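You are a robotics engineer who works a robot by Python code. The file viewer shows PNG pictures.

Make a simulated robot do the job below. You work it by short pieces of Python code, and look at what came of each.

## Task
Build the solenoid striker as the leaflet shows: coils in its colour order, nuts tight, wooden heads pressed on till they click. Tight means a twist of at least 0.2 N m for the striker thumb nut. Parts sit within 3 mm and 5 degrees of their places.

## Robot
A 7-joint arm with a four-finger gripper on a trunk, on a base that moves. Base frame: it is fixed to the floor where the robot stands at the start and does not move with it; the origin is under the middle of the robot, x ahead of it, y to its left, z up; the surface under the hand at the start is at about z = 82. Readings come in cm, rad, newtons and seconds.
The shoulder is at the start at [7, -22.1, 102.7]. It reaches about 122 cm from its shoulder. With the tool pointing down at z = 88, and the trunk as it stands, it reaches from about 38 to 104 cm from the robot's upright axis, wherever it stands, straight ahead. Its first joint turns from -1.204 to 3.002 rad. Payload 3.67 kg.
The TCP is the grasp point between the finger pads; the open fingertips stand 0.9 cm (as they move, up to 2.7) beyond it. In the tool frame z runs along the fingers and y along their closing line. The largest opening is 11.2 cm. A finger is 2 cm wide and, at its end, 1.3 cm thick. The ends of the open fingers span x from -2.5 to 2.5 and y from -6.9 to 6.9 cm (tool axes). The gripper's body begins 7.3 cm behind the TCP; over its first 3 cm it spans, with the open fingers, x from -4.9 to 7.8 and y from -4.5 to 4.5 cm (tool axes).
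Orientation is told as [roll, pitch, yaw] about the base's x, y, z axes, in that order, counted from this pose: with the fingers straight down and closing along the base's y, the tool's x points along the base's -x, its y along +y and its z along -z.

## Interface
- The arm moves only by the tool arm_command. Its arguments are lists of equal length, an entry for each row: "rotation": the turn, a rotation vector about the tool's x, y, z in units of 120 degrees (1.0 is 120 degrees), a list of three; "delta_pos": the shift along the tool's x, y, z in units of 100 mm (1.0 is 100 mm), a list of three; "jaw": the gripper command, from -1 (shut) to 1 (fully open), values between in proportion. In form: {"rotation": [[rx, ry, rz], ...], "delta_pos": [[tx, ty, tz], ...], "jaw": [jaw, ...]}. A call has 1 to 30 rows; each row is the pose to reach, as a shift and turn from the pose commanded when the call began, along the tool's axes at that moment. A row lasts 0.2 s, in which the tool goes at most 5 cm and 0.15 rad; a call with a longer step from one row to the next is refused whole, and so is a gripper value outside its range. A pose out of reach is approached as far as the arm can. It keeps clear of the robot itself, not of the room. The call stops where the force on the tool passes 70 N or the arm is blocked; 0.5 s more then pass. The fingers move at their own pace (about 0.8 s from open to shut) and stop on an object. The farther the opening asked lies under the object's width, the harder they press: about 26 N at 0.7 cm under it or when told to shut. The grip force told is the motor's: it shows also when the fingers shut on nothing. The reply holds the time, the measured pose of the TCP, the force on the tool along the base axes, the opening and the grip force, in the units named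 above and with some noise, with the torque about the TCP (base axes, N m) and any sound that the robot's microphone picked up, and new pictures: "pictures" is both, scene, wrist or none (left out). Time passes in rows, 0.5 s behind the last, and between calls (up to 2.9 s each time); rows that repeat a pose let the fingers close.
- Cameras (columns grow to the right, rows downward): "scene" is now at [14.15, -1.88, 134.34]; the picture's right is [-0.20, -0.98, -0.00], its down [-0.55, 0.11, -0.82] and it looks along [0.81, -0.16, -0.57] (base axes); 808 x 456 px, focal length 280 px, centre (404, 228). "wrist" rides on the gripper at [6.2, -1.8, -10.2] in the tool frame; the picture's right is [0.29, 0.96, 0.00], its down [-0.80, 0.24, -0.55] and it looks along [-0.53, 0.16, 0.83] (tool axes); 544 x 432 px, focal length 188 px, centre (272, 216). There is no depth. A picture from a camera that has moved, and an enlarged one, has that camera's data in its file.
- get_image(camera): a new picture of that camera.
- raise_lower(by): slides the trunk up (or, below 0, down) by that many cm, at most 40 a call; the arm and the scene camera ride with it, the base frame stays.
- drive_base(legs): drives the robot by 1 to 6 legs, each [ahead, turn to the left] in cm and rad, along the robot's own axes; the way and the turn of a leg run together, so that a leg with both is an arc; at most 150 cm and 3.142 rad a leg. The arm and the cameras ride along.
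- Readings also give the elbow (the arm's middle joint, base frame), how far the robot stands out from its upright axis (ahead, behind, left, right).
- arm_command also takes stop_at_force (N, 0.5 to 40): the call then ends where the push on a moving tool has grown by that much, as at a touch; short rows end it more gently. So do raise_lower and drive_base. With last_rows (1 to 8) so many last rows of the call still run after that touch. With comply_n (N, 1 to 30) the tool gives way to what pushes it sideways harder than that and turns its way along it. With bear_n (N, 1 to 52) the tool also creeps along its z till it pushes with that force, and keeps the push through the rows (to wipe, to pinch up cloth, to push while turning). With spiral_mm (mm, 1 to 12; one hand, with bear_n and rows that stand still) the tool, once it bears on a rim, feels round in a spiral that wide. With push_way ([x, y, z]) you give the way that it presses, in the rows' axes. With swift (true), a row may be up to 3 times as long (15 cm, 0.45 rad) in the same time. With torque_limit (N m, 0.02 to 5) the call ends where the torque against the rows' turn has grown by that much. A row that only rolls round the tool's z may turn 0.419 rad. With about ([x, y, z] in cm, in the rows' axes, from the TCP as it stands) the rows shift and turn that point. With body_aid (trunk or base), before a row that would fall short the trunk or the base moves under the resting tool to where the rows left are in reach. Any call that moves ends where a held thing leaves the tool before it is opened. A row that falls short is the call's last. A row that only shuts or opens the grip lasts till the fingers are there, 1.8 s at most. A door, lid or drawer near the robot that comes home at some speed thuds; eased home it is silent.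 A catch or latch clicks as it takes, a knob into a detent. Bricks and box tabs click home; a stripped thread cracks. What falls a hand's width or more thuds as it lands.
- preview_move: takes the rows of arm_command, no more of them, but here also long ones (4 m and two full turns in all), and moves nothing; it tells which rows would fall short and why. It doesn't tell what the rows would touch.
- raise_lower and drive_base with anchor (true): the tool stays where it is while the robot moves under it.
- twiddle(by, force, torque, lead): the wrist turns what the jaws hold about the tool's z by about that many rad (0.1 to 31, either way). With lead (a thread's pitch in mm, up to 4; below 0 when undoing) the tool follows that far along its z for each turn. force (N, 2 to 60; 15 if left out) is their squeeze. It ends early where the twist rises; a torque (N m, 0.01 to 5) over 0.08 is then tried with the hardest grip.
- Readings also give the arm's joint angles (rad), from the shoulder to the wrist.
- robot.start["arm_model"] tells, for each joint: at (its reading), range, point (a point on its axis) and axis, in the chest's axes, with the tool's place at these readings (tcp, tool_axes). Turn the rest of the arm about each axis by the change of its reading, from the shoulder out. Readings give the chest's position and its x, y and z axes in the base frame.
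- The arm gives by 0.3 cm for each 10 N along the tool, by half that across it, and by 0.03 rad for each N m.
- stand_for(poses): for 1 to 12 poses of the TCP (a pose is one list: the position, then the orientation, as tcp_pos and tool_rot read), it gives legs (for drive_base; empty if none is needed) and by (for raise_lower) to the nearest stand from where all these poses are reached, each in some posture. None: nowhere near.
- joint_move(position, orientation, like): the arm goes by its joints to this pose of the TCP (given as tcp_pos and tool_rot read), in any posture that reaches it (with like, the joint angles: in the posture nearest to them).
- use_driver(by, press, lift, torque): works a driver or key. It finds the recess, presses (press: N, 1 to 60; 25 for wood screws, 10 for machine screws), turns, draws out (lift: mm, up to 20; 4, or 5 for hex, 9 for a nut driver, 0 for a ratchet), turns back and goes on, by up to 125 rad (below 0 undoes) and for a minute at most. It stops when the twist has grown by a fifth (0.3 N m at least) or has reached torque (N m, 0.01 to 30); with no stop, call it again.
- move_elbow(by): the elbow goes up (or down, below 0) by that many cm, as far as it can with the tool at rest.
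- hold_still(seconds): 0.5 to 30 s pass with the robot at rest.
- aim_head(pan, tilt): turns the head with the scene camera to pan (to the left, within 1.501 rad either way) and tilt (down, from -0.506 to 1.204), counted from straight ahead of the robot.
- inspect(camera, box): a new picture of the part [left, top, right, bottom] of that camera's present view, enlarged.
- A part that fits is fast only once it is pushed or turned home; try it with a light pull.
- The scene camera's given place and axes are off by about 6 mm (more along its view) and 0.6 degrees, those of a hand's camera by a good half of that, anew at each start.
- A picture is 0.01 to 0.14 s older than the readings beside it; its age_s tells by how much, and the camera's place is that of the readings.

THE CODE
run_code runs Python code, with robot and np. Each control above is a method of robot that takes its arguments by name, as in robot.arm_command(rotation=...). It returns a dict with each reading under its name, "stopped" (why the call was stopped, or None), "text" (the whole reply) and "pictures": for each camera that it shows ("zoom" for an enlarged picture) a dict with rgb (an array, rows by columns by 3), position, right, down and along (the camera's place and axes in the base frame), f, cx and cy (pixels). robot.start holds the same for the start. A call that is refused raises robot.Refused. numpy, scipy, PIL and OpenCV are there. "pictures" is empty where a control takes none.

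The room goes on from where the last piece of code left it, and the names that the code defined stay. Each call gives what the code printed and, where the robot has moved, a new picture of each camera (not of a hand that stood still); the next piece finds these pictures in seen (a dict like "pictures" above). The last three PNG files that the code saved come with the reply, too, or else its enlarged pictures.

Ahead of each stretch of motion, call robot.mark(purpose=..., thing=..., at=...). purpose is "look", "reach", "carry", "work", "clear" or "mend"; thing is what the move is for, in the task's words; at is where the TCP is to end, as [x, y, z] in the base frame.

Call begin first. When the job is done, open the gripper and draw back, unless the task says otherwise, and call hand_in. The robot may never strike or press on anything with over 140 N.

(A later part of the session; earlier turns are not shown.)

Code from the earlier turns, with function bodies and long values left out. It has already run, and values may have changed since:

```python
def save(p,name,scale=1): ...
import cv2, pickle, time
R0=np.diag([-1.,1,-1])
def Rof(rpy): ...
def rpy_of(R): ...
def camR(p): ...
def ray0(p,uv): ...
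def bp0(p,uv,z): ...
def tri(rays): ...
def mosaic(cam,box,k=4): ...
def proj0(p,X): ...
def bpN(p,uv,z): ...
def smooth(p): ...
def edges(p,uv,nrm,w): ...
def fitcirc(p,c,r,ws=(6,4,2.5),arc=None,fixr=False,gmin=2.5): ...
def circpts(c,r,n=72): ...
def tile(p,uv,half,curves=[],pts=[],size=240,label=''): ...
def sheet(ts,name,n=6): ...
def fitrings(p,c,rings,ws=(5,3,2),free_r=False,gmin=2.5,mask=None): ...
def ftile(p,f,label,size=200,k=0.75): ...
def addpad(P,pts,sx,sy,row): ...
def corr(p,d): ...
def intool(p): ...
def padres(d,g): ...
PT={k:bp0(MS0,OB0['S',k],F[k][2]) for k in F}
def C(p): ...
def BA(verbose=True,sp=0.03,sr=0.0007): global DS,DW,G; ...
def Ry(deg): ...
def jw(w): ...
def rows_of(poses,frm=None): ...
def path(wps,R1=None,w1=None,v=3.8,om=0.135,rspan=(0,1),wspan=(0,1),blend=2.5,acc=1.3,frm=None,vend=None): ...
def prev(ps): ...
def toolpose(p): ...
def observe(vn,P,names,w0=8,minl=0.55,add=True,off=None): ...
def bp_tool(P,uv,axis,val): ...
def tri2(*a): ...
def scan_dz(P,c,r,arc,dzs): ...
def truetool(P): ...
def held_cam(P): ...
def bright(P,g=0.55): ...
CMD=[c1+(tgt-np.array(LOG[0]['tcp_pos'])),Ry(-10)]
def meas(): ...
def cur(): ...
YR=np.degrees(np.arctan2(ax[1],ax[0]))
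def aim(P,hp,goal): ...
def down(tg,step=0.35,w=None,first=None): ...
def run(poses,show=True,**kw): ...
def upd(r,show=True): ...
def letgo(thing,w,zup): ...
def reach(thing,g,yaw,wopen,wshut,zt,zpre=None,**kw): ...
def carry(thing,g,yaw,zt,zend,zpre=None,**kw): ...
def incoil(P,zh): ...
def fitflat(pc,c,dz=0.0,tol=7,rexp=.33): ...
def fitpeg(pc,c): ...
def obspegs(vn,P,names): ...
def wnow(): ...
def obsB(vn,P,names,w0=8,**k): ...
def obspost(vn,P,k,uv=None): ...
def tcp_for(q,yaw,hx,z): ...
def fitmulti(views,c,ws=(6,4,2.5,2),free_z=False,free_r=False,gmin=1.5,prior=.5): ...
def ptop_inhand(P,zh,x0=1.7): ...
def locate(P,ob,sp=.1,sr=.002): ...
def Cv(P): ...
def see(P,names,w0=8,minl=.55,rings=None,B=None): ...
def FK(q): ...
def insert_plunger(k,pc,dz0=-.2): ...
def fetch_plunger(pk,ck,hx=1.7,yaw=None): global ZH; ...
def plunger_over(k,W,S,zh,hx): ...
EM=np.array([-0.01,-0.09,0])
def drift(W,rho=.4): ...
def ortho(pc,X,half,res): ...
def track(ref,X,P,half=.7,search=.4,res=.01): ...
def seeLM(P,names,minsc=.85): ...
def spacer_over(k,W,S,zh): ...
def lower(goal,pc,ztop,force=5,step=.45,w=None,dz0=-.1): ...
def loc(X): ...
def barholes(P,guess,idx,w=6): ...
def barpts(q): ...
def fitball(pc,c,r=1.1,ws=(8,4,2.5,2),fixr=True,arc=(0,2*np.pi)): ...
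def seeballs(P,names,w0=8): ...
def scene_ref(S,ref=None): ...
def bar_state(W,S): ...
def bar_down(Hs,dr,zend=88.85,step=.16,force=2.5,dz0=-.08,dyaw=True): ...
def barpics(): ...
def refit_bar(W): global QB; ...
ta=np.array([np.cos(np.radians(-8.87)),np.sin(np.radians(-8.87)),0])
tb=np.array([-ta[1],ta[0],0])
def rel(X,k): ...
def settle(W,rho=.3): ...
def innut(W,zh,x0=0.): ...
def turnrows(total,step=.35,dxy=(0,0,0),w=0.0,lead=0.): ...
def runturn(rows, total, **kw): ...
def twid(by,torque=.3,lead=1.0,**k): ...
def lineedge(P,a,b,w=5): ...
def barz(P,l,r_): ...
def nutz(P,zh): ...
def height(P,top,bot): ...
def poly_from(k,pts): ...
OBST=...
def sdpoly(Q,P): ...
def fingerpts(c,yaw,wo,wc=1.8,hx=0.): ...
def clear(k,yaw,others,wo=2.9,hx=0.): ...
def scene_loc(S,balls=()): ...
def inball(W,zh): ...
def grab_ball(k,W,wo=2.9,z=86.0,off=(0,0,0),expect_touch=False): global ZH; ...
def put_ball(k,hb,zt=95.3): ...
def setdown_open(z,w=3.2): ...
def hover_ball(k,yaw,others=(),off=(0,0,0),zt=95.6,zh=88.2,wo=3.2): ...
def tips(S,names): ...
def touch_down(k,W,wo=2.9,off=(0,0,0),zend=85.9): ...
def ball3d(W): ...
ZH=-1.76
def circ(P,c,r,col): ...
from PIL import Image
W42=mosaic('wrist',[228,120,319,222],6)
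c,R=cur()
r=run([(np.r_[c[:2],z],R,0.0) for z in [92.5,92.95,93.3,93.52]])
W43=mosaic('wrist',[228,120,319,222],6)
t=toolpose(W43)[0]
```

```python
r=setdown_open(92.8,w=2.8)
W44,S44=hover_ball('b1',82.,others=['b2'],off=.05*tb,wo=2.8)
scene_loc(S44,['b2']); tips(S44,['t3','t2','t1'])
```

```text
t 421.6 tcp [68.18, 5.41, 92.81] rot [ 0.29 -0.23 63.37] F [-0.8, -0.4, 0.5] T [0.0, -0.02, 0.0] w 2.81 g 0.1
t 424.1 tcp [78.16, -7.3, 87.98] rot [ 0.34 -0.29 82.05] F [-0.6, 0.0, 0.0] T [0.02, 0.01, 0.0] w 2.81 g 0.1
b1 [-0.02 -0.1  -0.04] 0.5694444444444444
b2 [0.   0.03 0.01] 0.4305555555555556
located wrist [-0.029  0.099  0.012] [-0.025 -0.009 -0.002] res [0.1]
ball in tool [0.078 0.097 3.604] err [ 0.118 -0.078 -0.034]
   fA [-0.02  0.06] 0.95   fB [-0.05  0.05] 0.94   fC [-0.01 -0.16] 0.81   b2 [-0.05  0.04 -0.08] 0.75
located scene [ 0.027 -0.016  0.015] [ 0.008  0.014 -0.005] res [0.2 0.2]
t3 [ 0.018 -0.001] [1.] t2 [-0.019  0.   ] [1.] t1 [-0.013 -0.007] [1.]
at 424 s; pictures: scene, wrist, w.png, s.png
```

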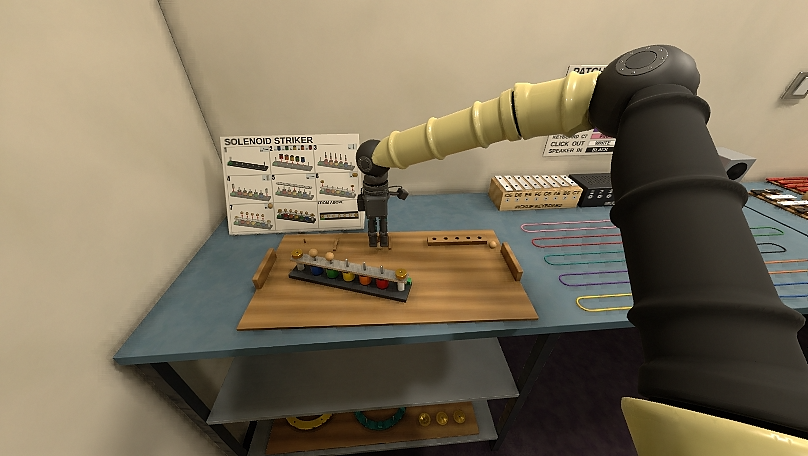

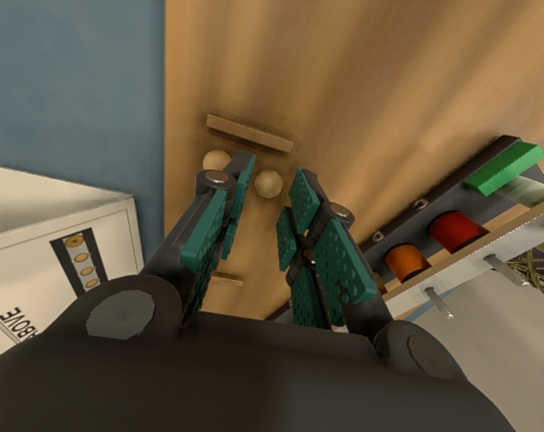

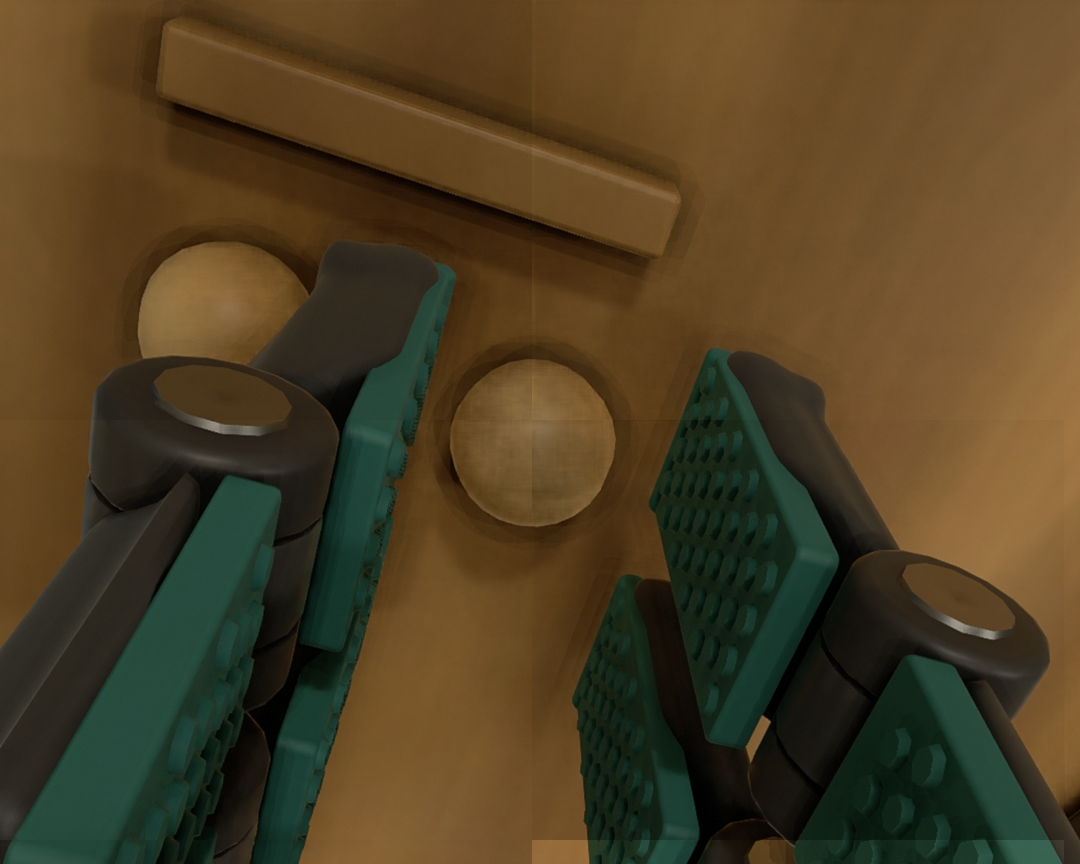

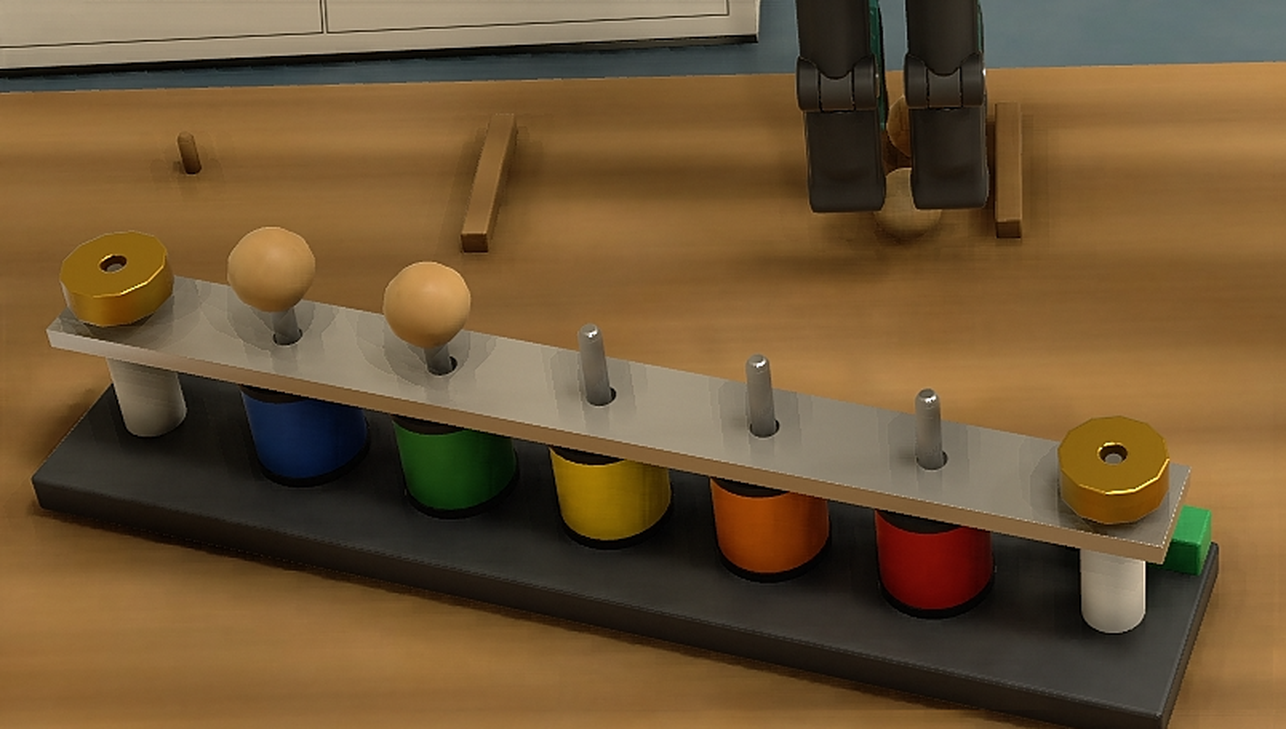

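```python
r,W45,ZH=touch_down('b1',W44,wo=2.8,off=.07*tb,zend=86.0); print(ZH); hb=inball(W45,ZH)
```

```text
t 426.1 tcp [77.93, -7.33, 85.83] rot [ 0.34 -0.29 82.05] F [-0.4, 1.3, -0.7] T [0.01, 0.0, -0.01] w 2.81 g 0.1
[77.874 -7.35  85.82 ]
-1.258065932056951
ball in hand [-0.179 -0.03  -1.258] 0.53
at 426 s; pictures: scene, wrist, w.png, fit.png
```

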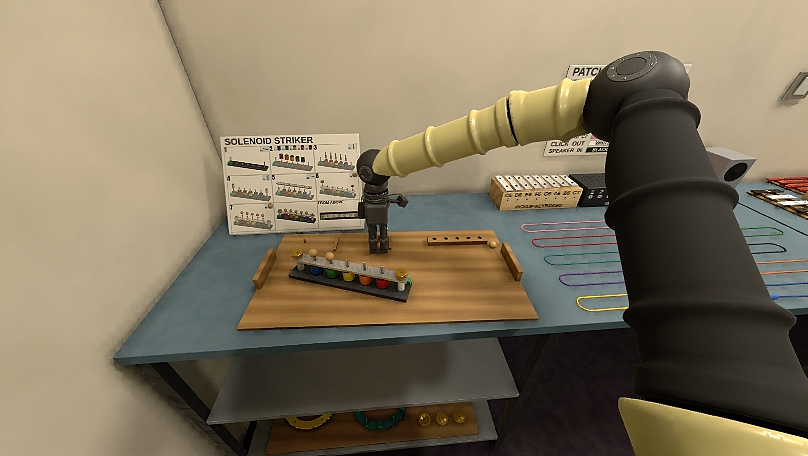

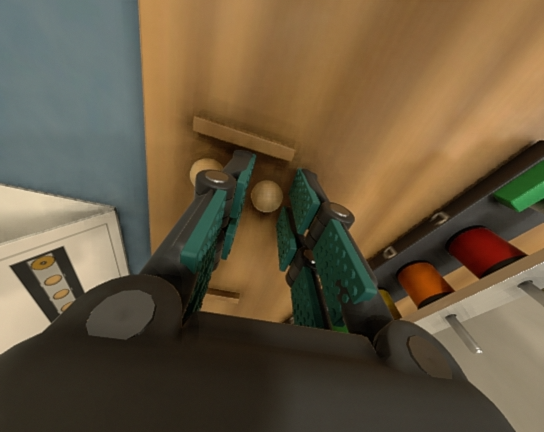

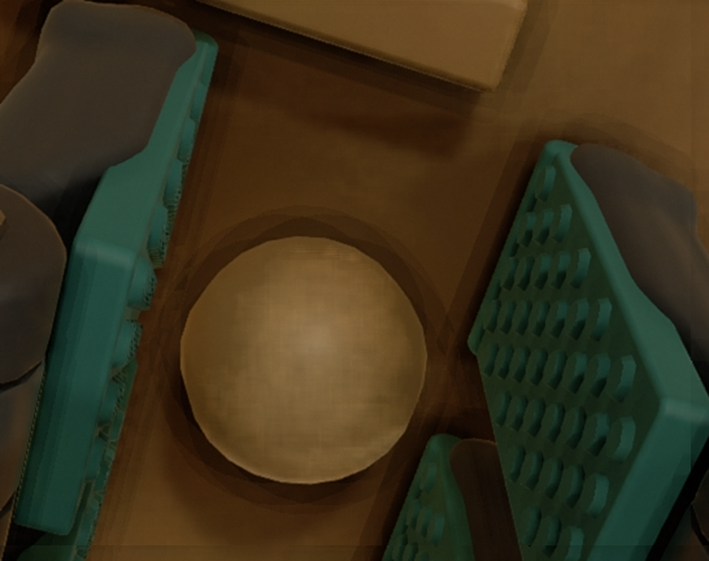

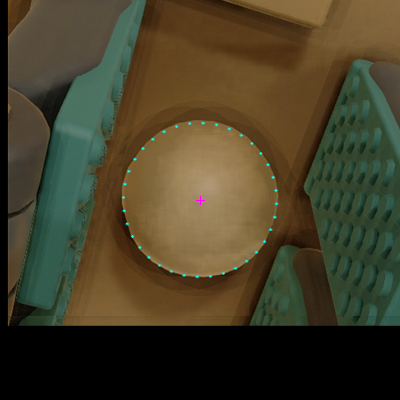

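```python
c,R=cur(); q=c-.13*tb+[0,0,.12]
r=run([(q,R,2.8),(q,R,0.0)])
W46=mosaic('wrist',[228,150,319,222],6); t=toolpose(W46)[0]; ZH=PT['b1'][2]-t[2]; print(t,ZH); hb=inball(W46,ZH); print(ball3d(W46))
```

```text
t 426.8 tcp [77.99, -7.35, 86.0] rot [ 0.23 -0.29 81.99] F [0.0, 1.1, 0.2] T [-0.06, -0.03, 0.02] w 1.77 g 25.6
[77.875 -7.457 86.136] -1.574131218311436
ball in hand [ 0.089  0.038 -1.574] 0.56
(array([-0.101, -0.032, -1.243]), 0.76)
at 427 s; pictures: scene, wrist, fit.png
```

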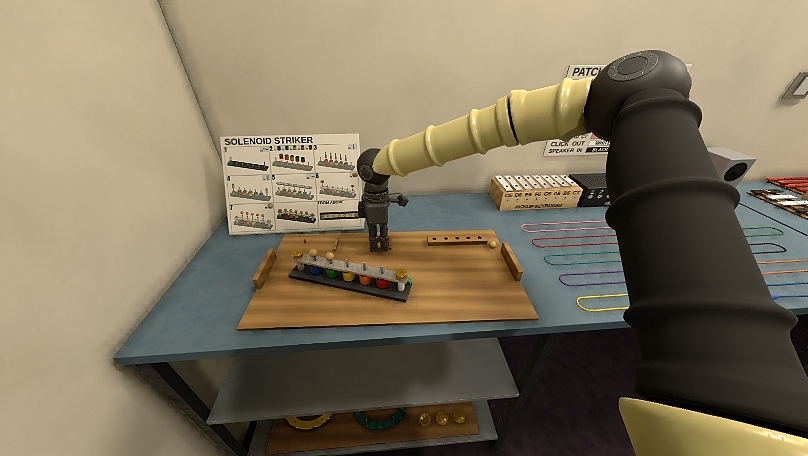

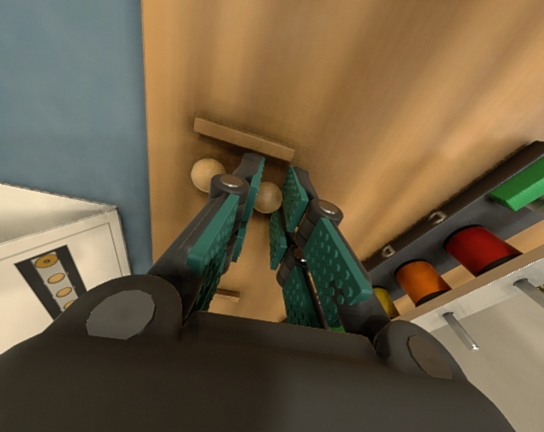

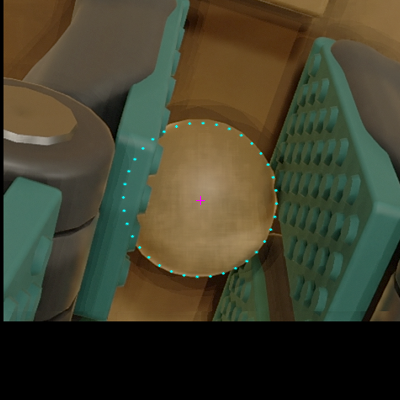

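```python
ZH=-1.43; hb=np.array([0,0,ZH])
def over_tip(k,zt=95.4,gap=.4):
    p=PT[k]; g=p-Ry(YR)@R0.T@np.r_[hb[:2],0]-EM*.8; g[2]=91.25+.89+gap-ZH
    carry('wooden head',g,YR,zt,92.4,zpre=zt+.5,blend=2)
    W=mosaic('wrist',[228,100,319,222],6); print(toolpose(W)[0],'err',toolpose(W)[0]-CMD[0]); return W
def showtips(W,names,zbar=89.35):
    im=W['rgb'].copy(); pc=Cv(W); K=2
    im=cv2.resize(im,None,fx=K,fy=K,interpolation=cv2.INTER_CUBIC)
    def circ(c,r,col):
        th=np.linspace(0,2*np.pi,60); X=np.array(c)+r*np.c_[np.cos(th),np.sin(th),0*th]
        uv=(proj0(pc,X)+.5)*K-.5; cv2.polylines(im,[np.round(uv*8).astype(np.int32)],True,col,1,cv2.LINE_AA,3)
    for k in names:
        circ(PT[k],.2,(255,0,0)); circ(np.r_[PT[k][:2],zbar],.29,(0,255,0)); print(k,((proj0(pc,PT[k])+.5)*K-.5).round(0),((proj0(pc,np.r_[PT[k][:2],zbar])+.5)*K-.5).round(0))
    Image.fromarray(im).save('ov.png')
W47=over_tip('t3'); showtips(W47,['t2','t3']); print(ball3d(W47))
```

```text
t 429.2 tcp [66.27, 1.52, 94.06] rot [ 0.52 -0.11 63.03] F [-0.6, -0.4, 0.1] T [-0.01, 0.01, 0.03] w 1.77 g 26.4
[66.317  1.461 94.194] err [ 0.073 -0.189  0.224]
t2 [[705. 336.]] [[680. 283.]]
t3 [[ 482. 1073.]] [[483. 955.]]
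(array([ 0.031,  0.034, -1.495]), 0.78)
at 429 s; pictures: scene, wrist, ov.png
```

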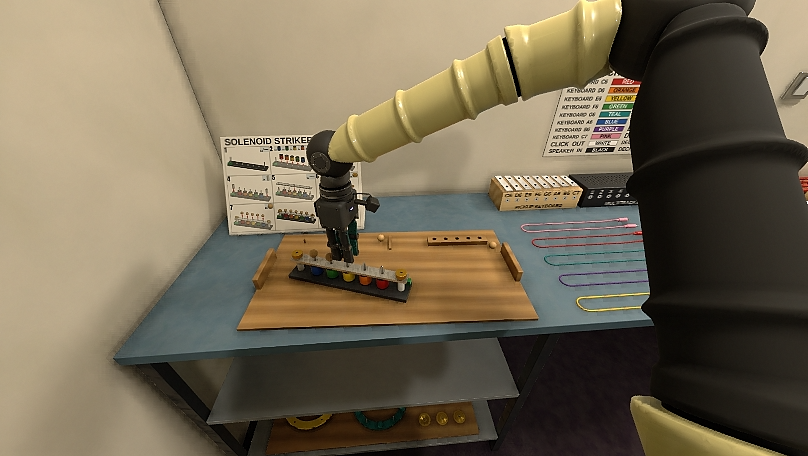

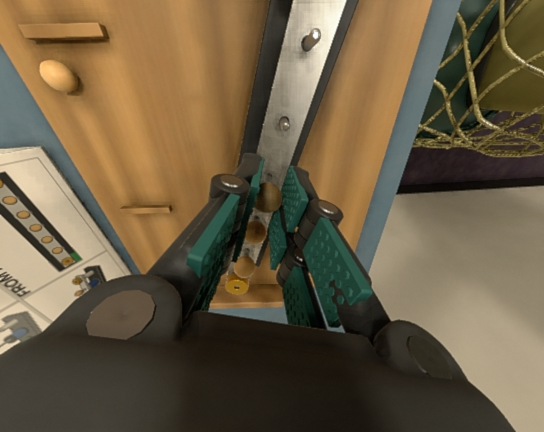

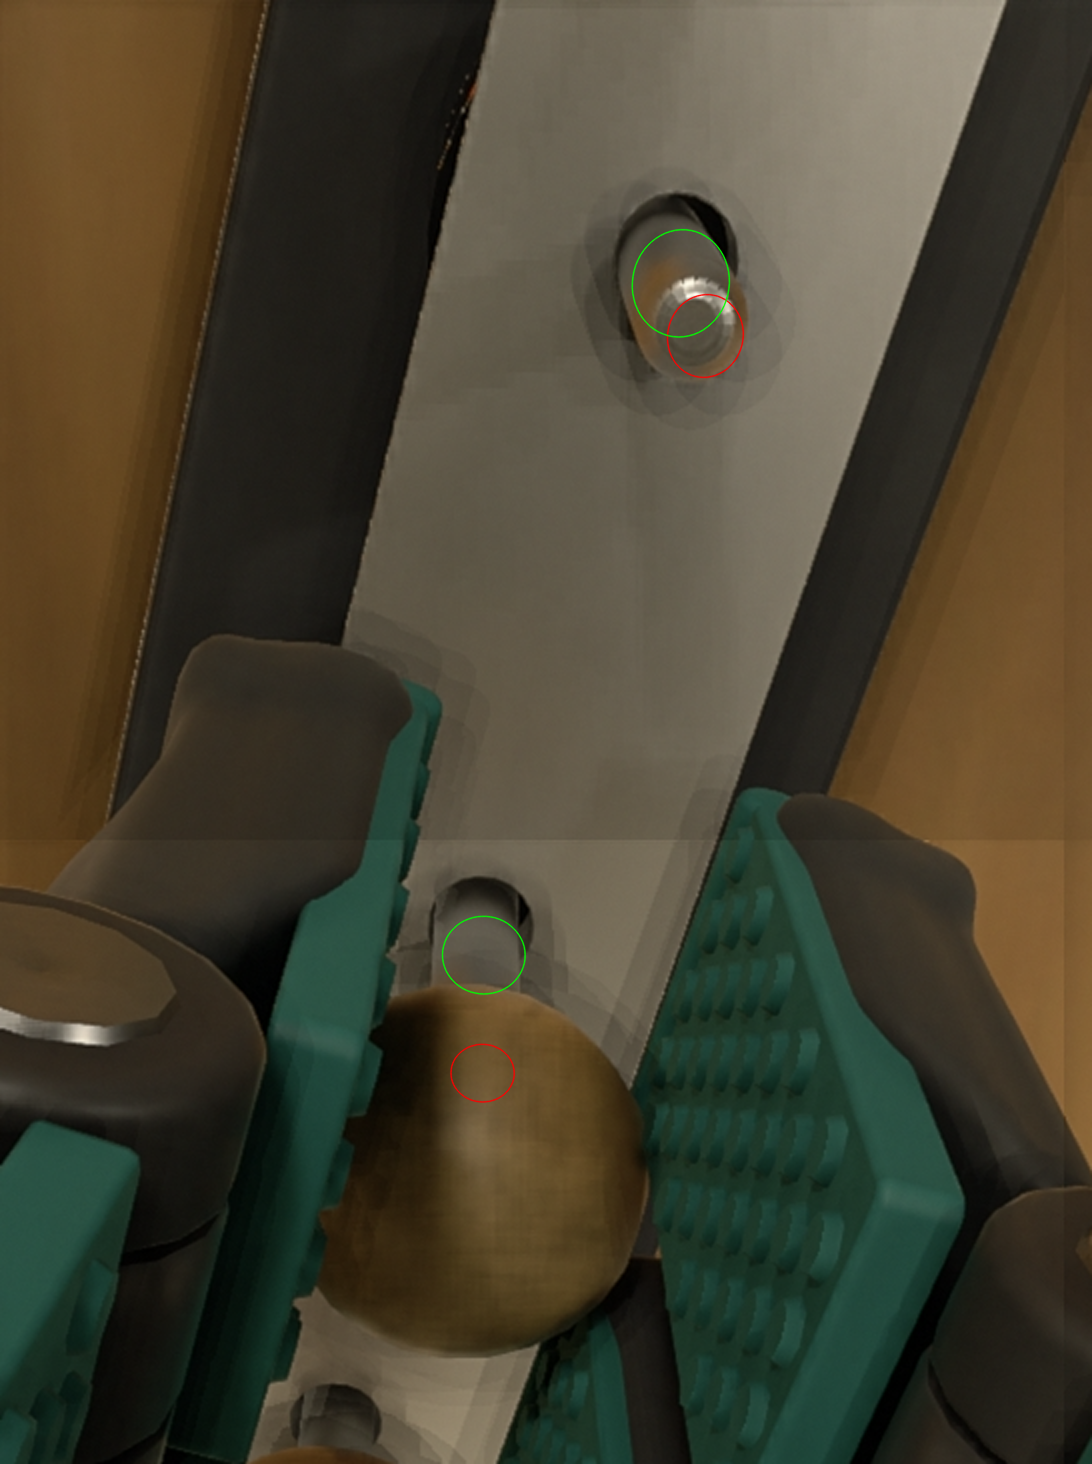

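```python
def lower_ball(dxy):
    c,R=cur(); q=c+np.r_[dxy,0]
    r=run([(q-[0,0,d],R,0.0) for d in np.arange(.2,1.85,.2)],stop_at_force=4)
    t=toolpose(wnow())[0]; print(t,'err',t-CMD[0],'tip depth',91.25-(t[2]+ZH-.89),91.25-(r['tcp_pos'][2]+ZH-.89)); return r
r=lower_ball([-.05,.04])
```

```text
t 431.0 tcp [66.33, 1.62, 93.04] rot [ 0.52 -0.11 63.03] F [0.0, 0.2, -0.8] T [-0.04, 0.01, 0.03] w 1.77 g 25.7
    ["stopped in row 7: the force on the tool changed by as much as was asked; the commanded pose now lies on the row's line, as far along as the tool got"]
   cmd now [66.193  1.69  93.04 ]
[66.133  1.507 93.127] err [-0.06  -0.183  0.087] tip depth 0.4430395627104673 0.5300000000000011
at 431 s; pictures: scene, wrist
```

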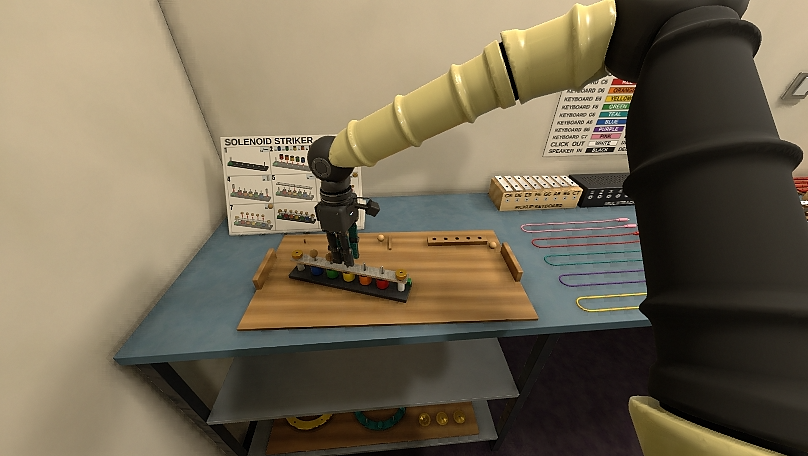

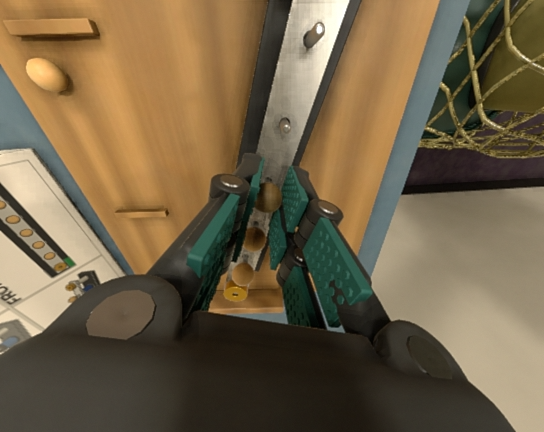

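```python
def press_ball():
    c,R=cur(); z0=c[2]; robot.mark(purpose='work',thing='wooden head',at=[c[0],c[1],z0-.8])
    r=run([(c-[0,0,d],R,0.0) for d in np.arange(.15,1.55,.15)],stop_at_force=22)
    t=toolpose(wnow())[0]; print('ball z',t[2]+ZH,r['tcp_pos'][2]+ZH)
    if 'snap' not in r['text']: print('NO SNAP'); return None
    seat=(t[2]+r['tcp_pos'][2])/2; c,R=cur(); robot.mark(purpose='work',thing='wooden head',at=[c[0],c[1],seat+.65])
    r=run([(np.r_[c[:2],seat+d],R,0.0) for d in [-.3,.15,.48,.68]]); print('seat',seat)
    W=mosaic('wrist',[228,120,319,222],6); print(ball3d(W)); save(W,'w.png',1.); return seat
seat=press_ball()
```

```text
t 433.4 tcp [66.3, 1.69, 92.35] rot [ 0.   -0.29 63.03] F [-2.9, -4.2, 14.3] T [-0.07, 0.06, 0.0] w 1.77 g 25.5
    ['heard: snap']
ball z 90.94899236331747 90.91999999999999
t 434.5 tcp [66.25, 1.68, 92.87] rot [ 0.11 -0.11 63.08] F [0.1, -1.8, -6.9] T [-0.02, 0.02, 0.01] w 1.77 g 25.8
seat 92.36449618165874
(array([ 0.035,  0.047, -1.475]), 0.83)
at 434 s; pictures: scene, wrist, w.png
```

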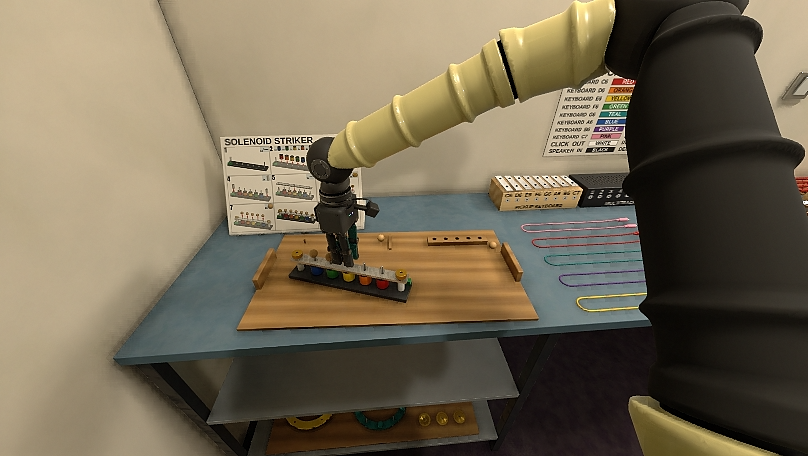

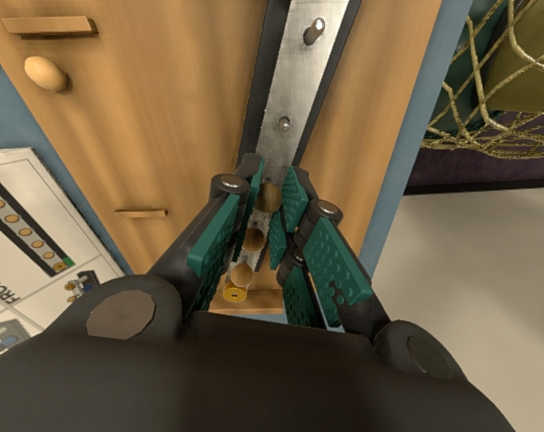

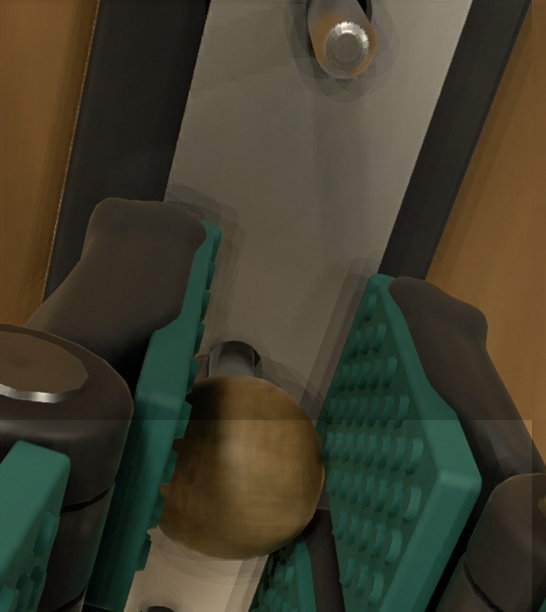

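```python
r=setdown_open(seat+.03,w=2.8)
W48,S48=hover_ball('b2',YR,wo=2.8)
scene_loc(S48,[]); tips(S48,['t2','t1'])
```

```text
t 435.3 tcp [66.27, 1.91, 92.55] rot [ 0.06 -0.29 63.08] F [0.0, 0.1, -0.8] T [0.0, 0.01, 0.04] w 2.85 g 0.0
t 437.8 tcp [81.91, -8.3, 88.26] rot [ 0.06 -0.17 63.08] F [0.5, 0.6, -0.1] T [-0.02, 0.0, 0.0] w 2.85 g 0.1
b2 [ 0.06 -0.07 -0.03] 0.6944444444444444
located wrist [0.062 0.06  0.01 ] [-0.018  0.018  0.003] res [0.1]
ball in tool [0.089 0.011 3.749] err [ 0.049 -0.011  0.111]
   fA [-0.01  0.04] 0.96   fB [-0.03  0.02] 0.94   fC [-0.04  0.02] 0.89
located scene [ 0.013 -0.008  0.017] [ 0.005  0.008 -0.003] res [0.2 0.2]
t2 [ 0.009 -0.002] [1.] t1 [0.005 0.008] [1.]
at 438 s; pictures: scene, wrist, w.png, s.png
```

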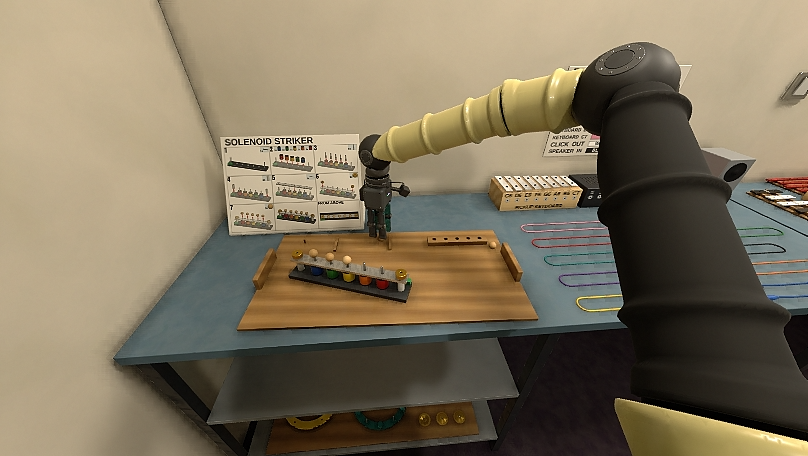

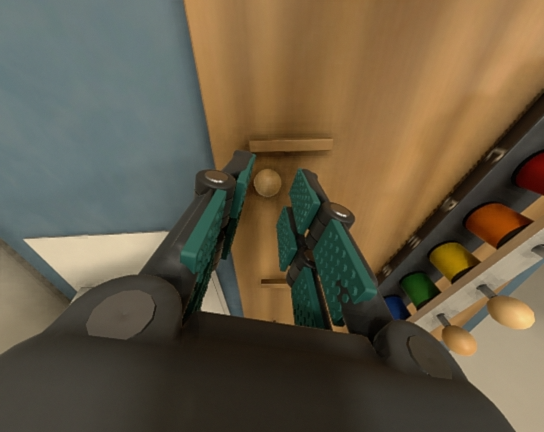

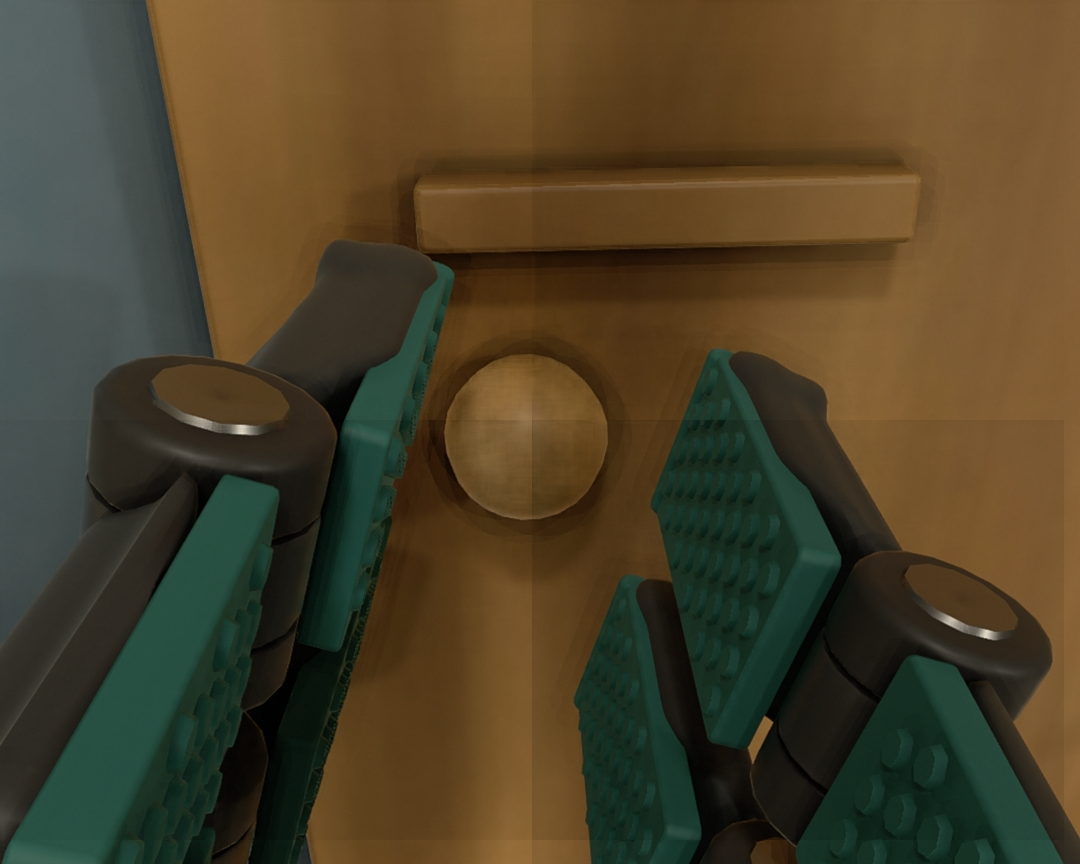

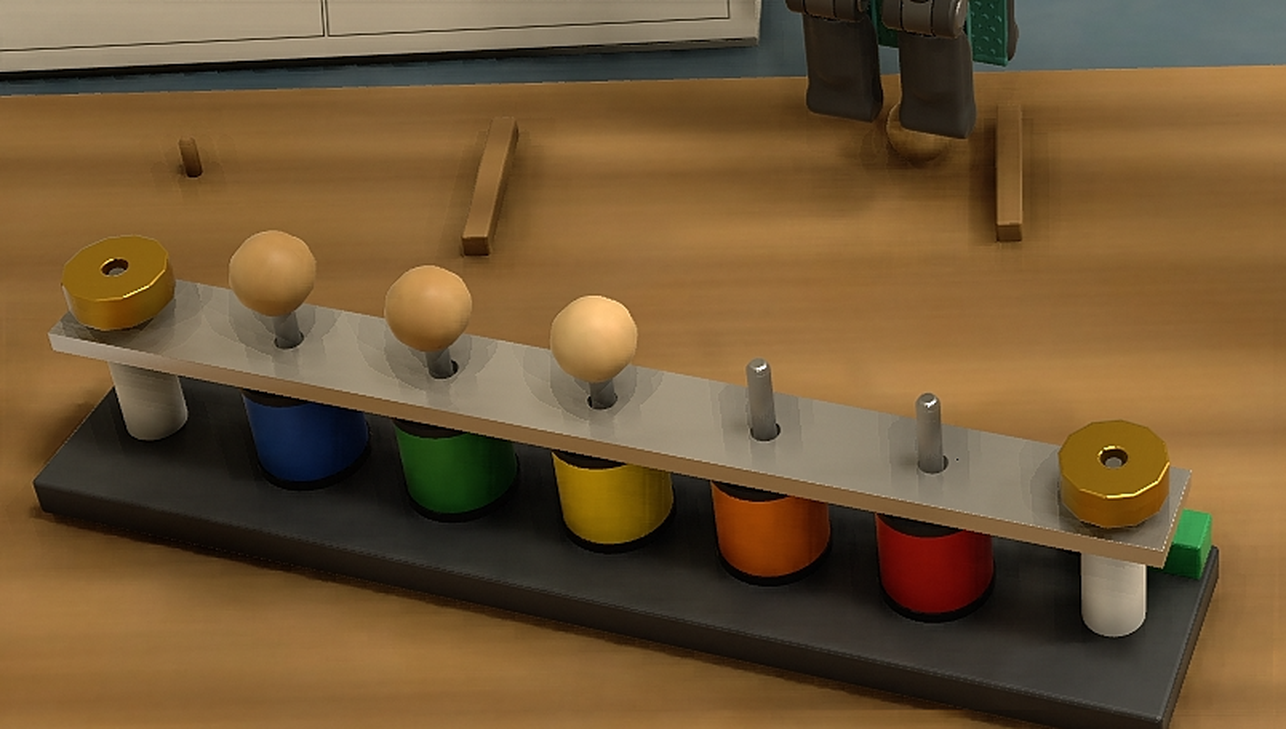

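```python
r,W49,ZH=touch_down('b2',W48,wo=2.8,zend=86.0); print(ZH); hb=inball(W49,ZH)
```

```text
t 439.8 tcp [81.92, -8.32, 86.47] rot [ 0.06 -0.17 63.08] F [-0.2, -1.0, 0.5] T [-0.03, 0.0, 0.0] w 2.85 g 0.0
    ["stopped in row 8: the force on the tool changed by as much as was asked; the commanded pose now lies on the row's line, as far along as the tool got"]
   cmd now [81.808 -8.355 86.47 ]
[81.882 -8.253 86.431]
-1.8696746901387087
ball in hand [-0.105  0.005 -1.87 ] 0.82
at 440 s; pictures: scene, wrist, w.png, fit.png
```

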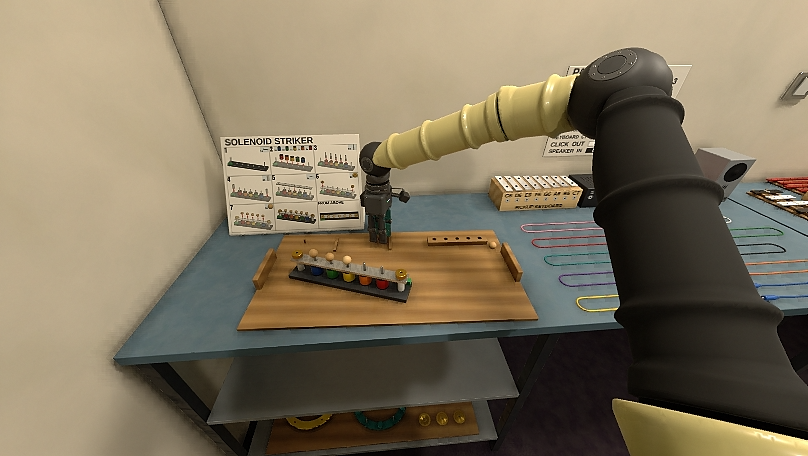

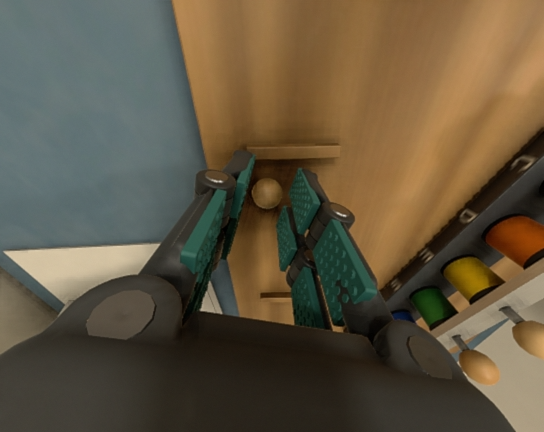

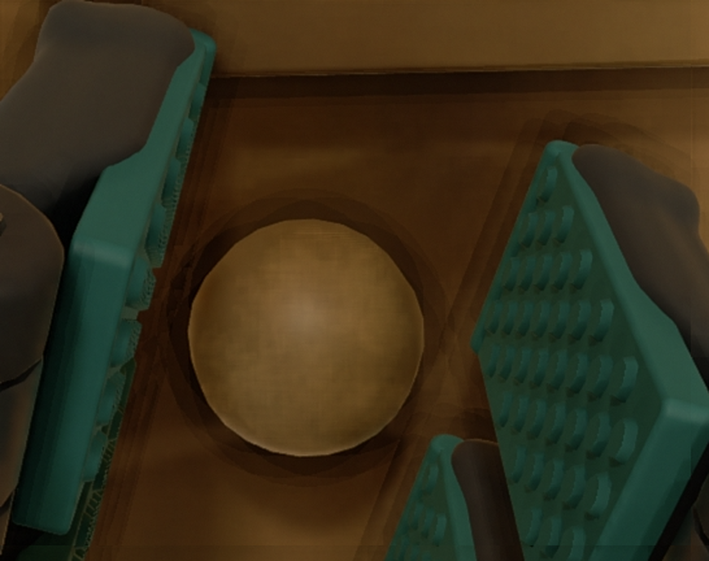

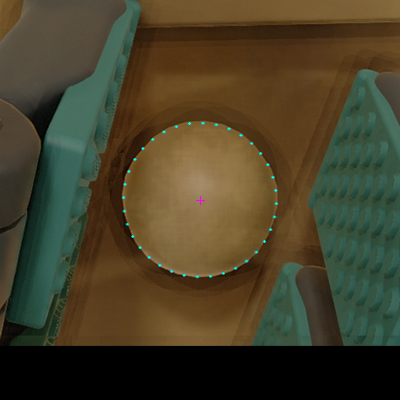

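```python
c,R=cur(); q=c-[0,0,.1]
r=run([(q,R,0.0)])
W50=mosaic('wrist',[228,150,319,222],6); t=toolpose(W50)[0]; ZH=PT['b2'][2]-t[2]; print(t,ZH); hb=inball(W50,ZH); print(ball3d(W50))
```

```text
t 440.6 tcp [81.88, -8.28, 86.45] rot [ 0.06 -0.17 63.08] F [-0.1, 0.2, 0.6] T [-0.02, -0.01, -0.04] w 1.77 g 26.2
[81.849 -8.219 86.413] -1.8515598204198938
ball in hand [-0.007 -0.007 -1.852] 0.64
(array([-0.081, -0.035, -1.719]), 0.83)
at 441 s; pictures: scene, wrist, fit.png
```

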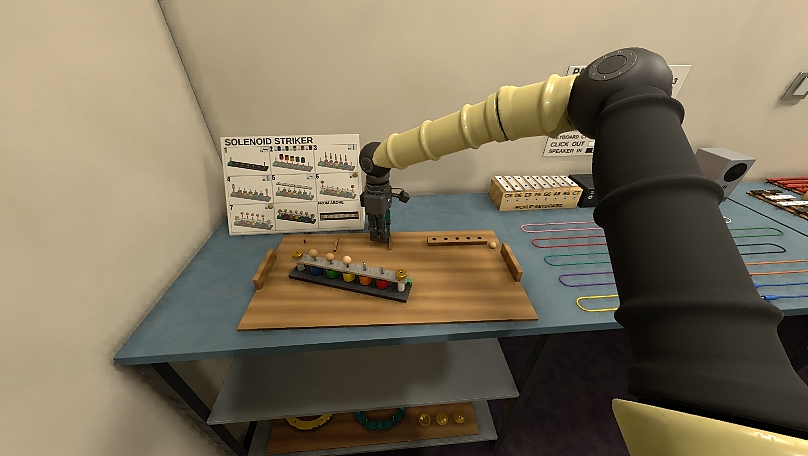

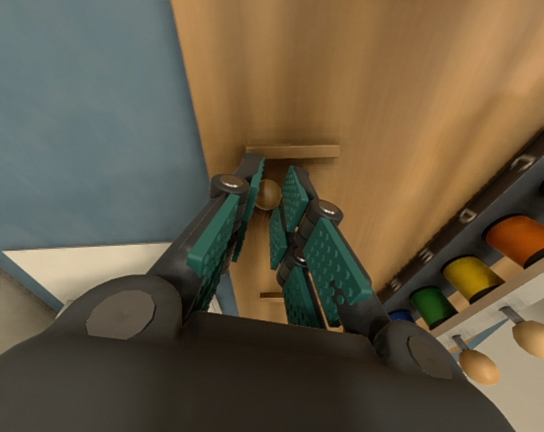

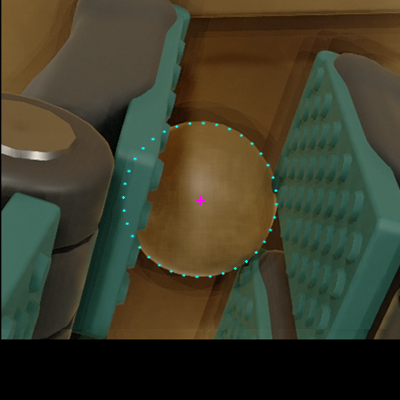

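```python
ZH=-1.85; hb=np.array([0,0,ZH])
W51=over_tip('t2',zt=95.7); showtips(W51,['t1','t2'],zbar=89.); print(ball3d(W51))
```

```text
t 443.2 tcp [64.49, -2.27, 94.4] rot [ 0.06 -0.17 63.08] F [-0.5, -0.1, -0.2] T [0.0, -0.01, 0.03] w 1.77 g 25.1
[64.358 -2.187 94.279] err [ 0.052  0.151 -0.111]
t1 [[717. 278.]] [[689. 225.]]
t2 [[ 472. 1019.]] [[477. 888.]]
(array([-0.01 , -0.007, -1.862]), 0.82)
at 443 s; pictures: scene, wrist, ov.png
```

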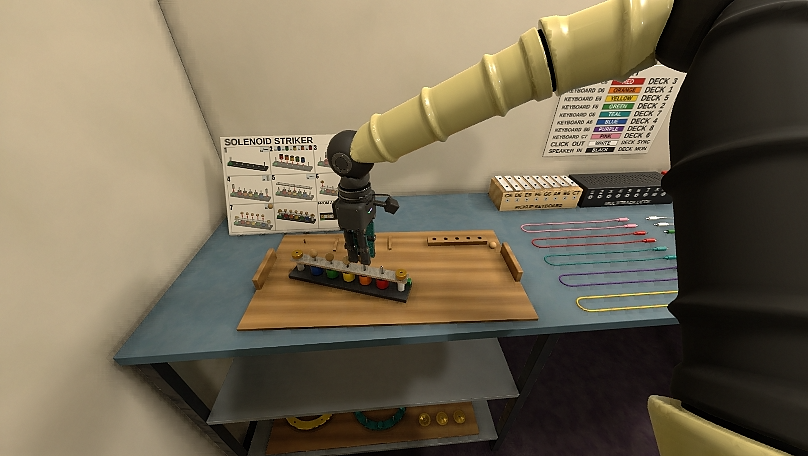

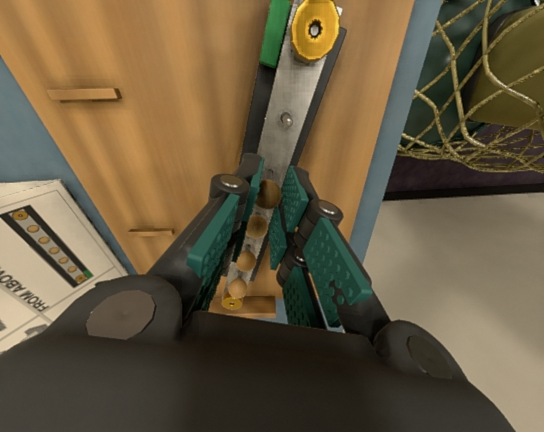

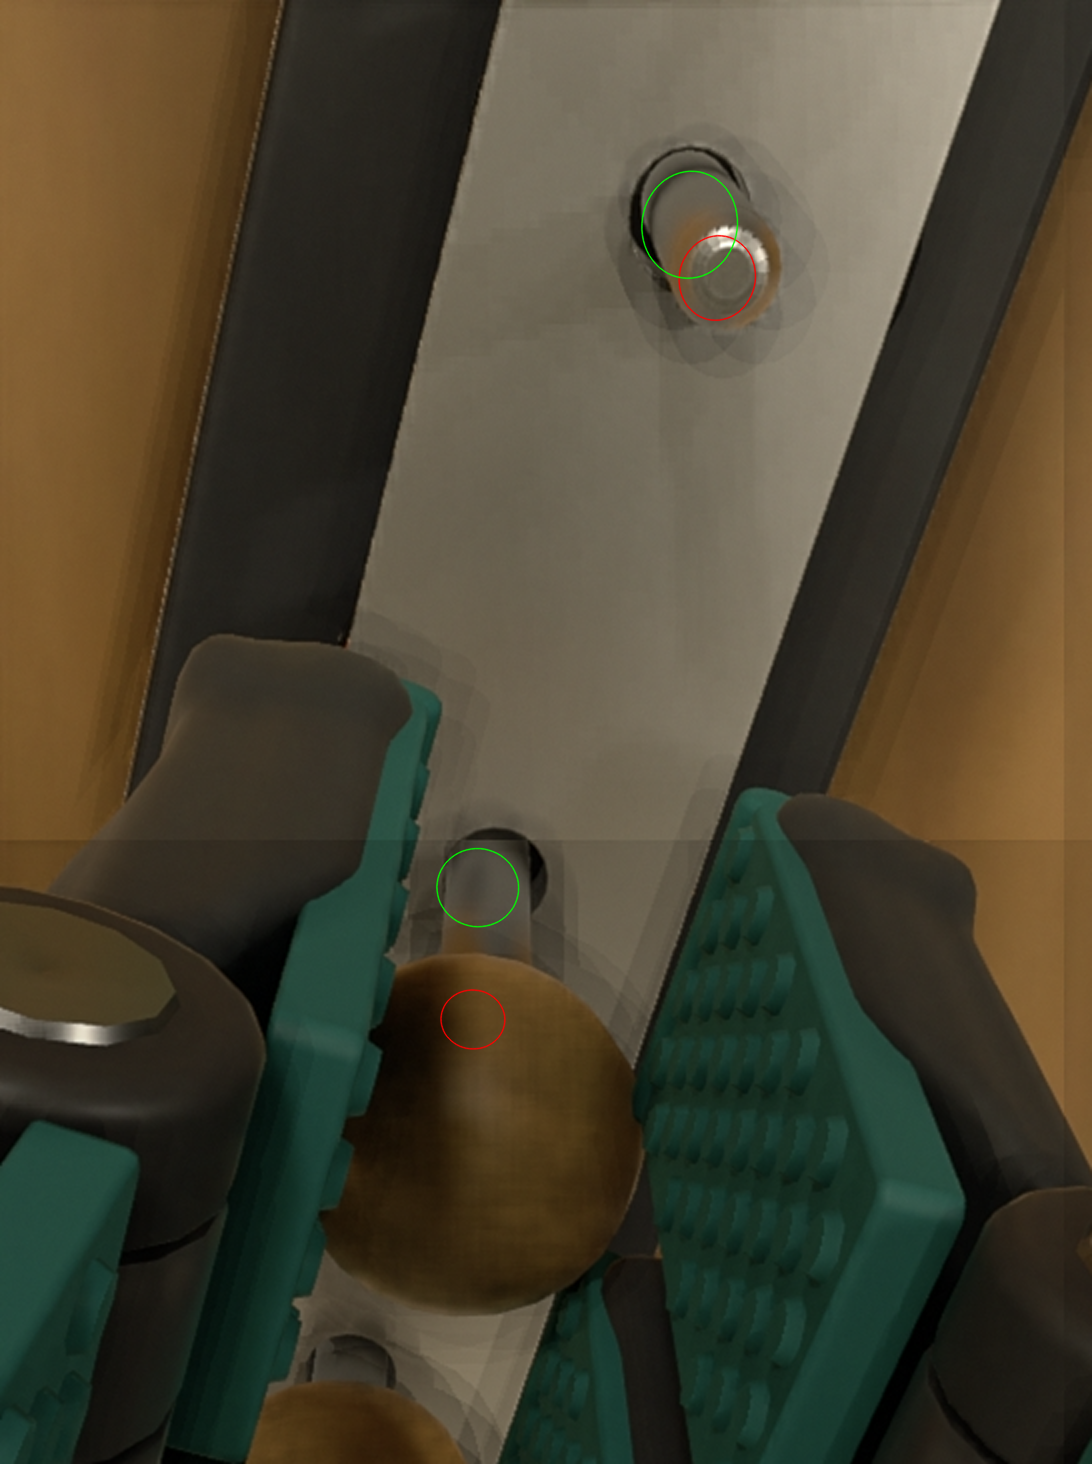

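```python
def lower_ball(dxy):
    c,R=cur(); q=c+np.r_[dxy,0]
    r=run([(q-[0,0,d],R,0.0) for d in np.r_[.06,np.arange(.2,1.85,.2)]],stop_at_force=4)
    t=toolpose(wnow())[0]; print(t,'err',t-CMD[0],'tip depth',91.25-(t[2]+ZH-.89),91.25-(r['tcp_pos'][2]+ZH-.89)); return r
r=lower_ball([-.11,-.19])
```

```text
t 445.2 tcp [64.3, -2.4, 93.56] rot [ 0.06 -0.17 63.08] F [-1.1, 0.1, 0.5] T [0.0, 0.01, 0.0] w 1.77 g 26.3
    ["stopped in row 8: the force on the tool changed by as much as was asked; the commanded pose now lies on the row's line, as far along as the tool got"]
   cmd now [64.195 -2.528 93.56 ]
[64.252 -2.498 93.64 ] err [0.057 0.03  0.08 ] tip depth 0.35001520289688415 0.4299999999999926
at 445 s; pictures: scene, wrist
```

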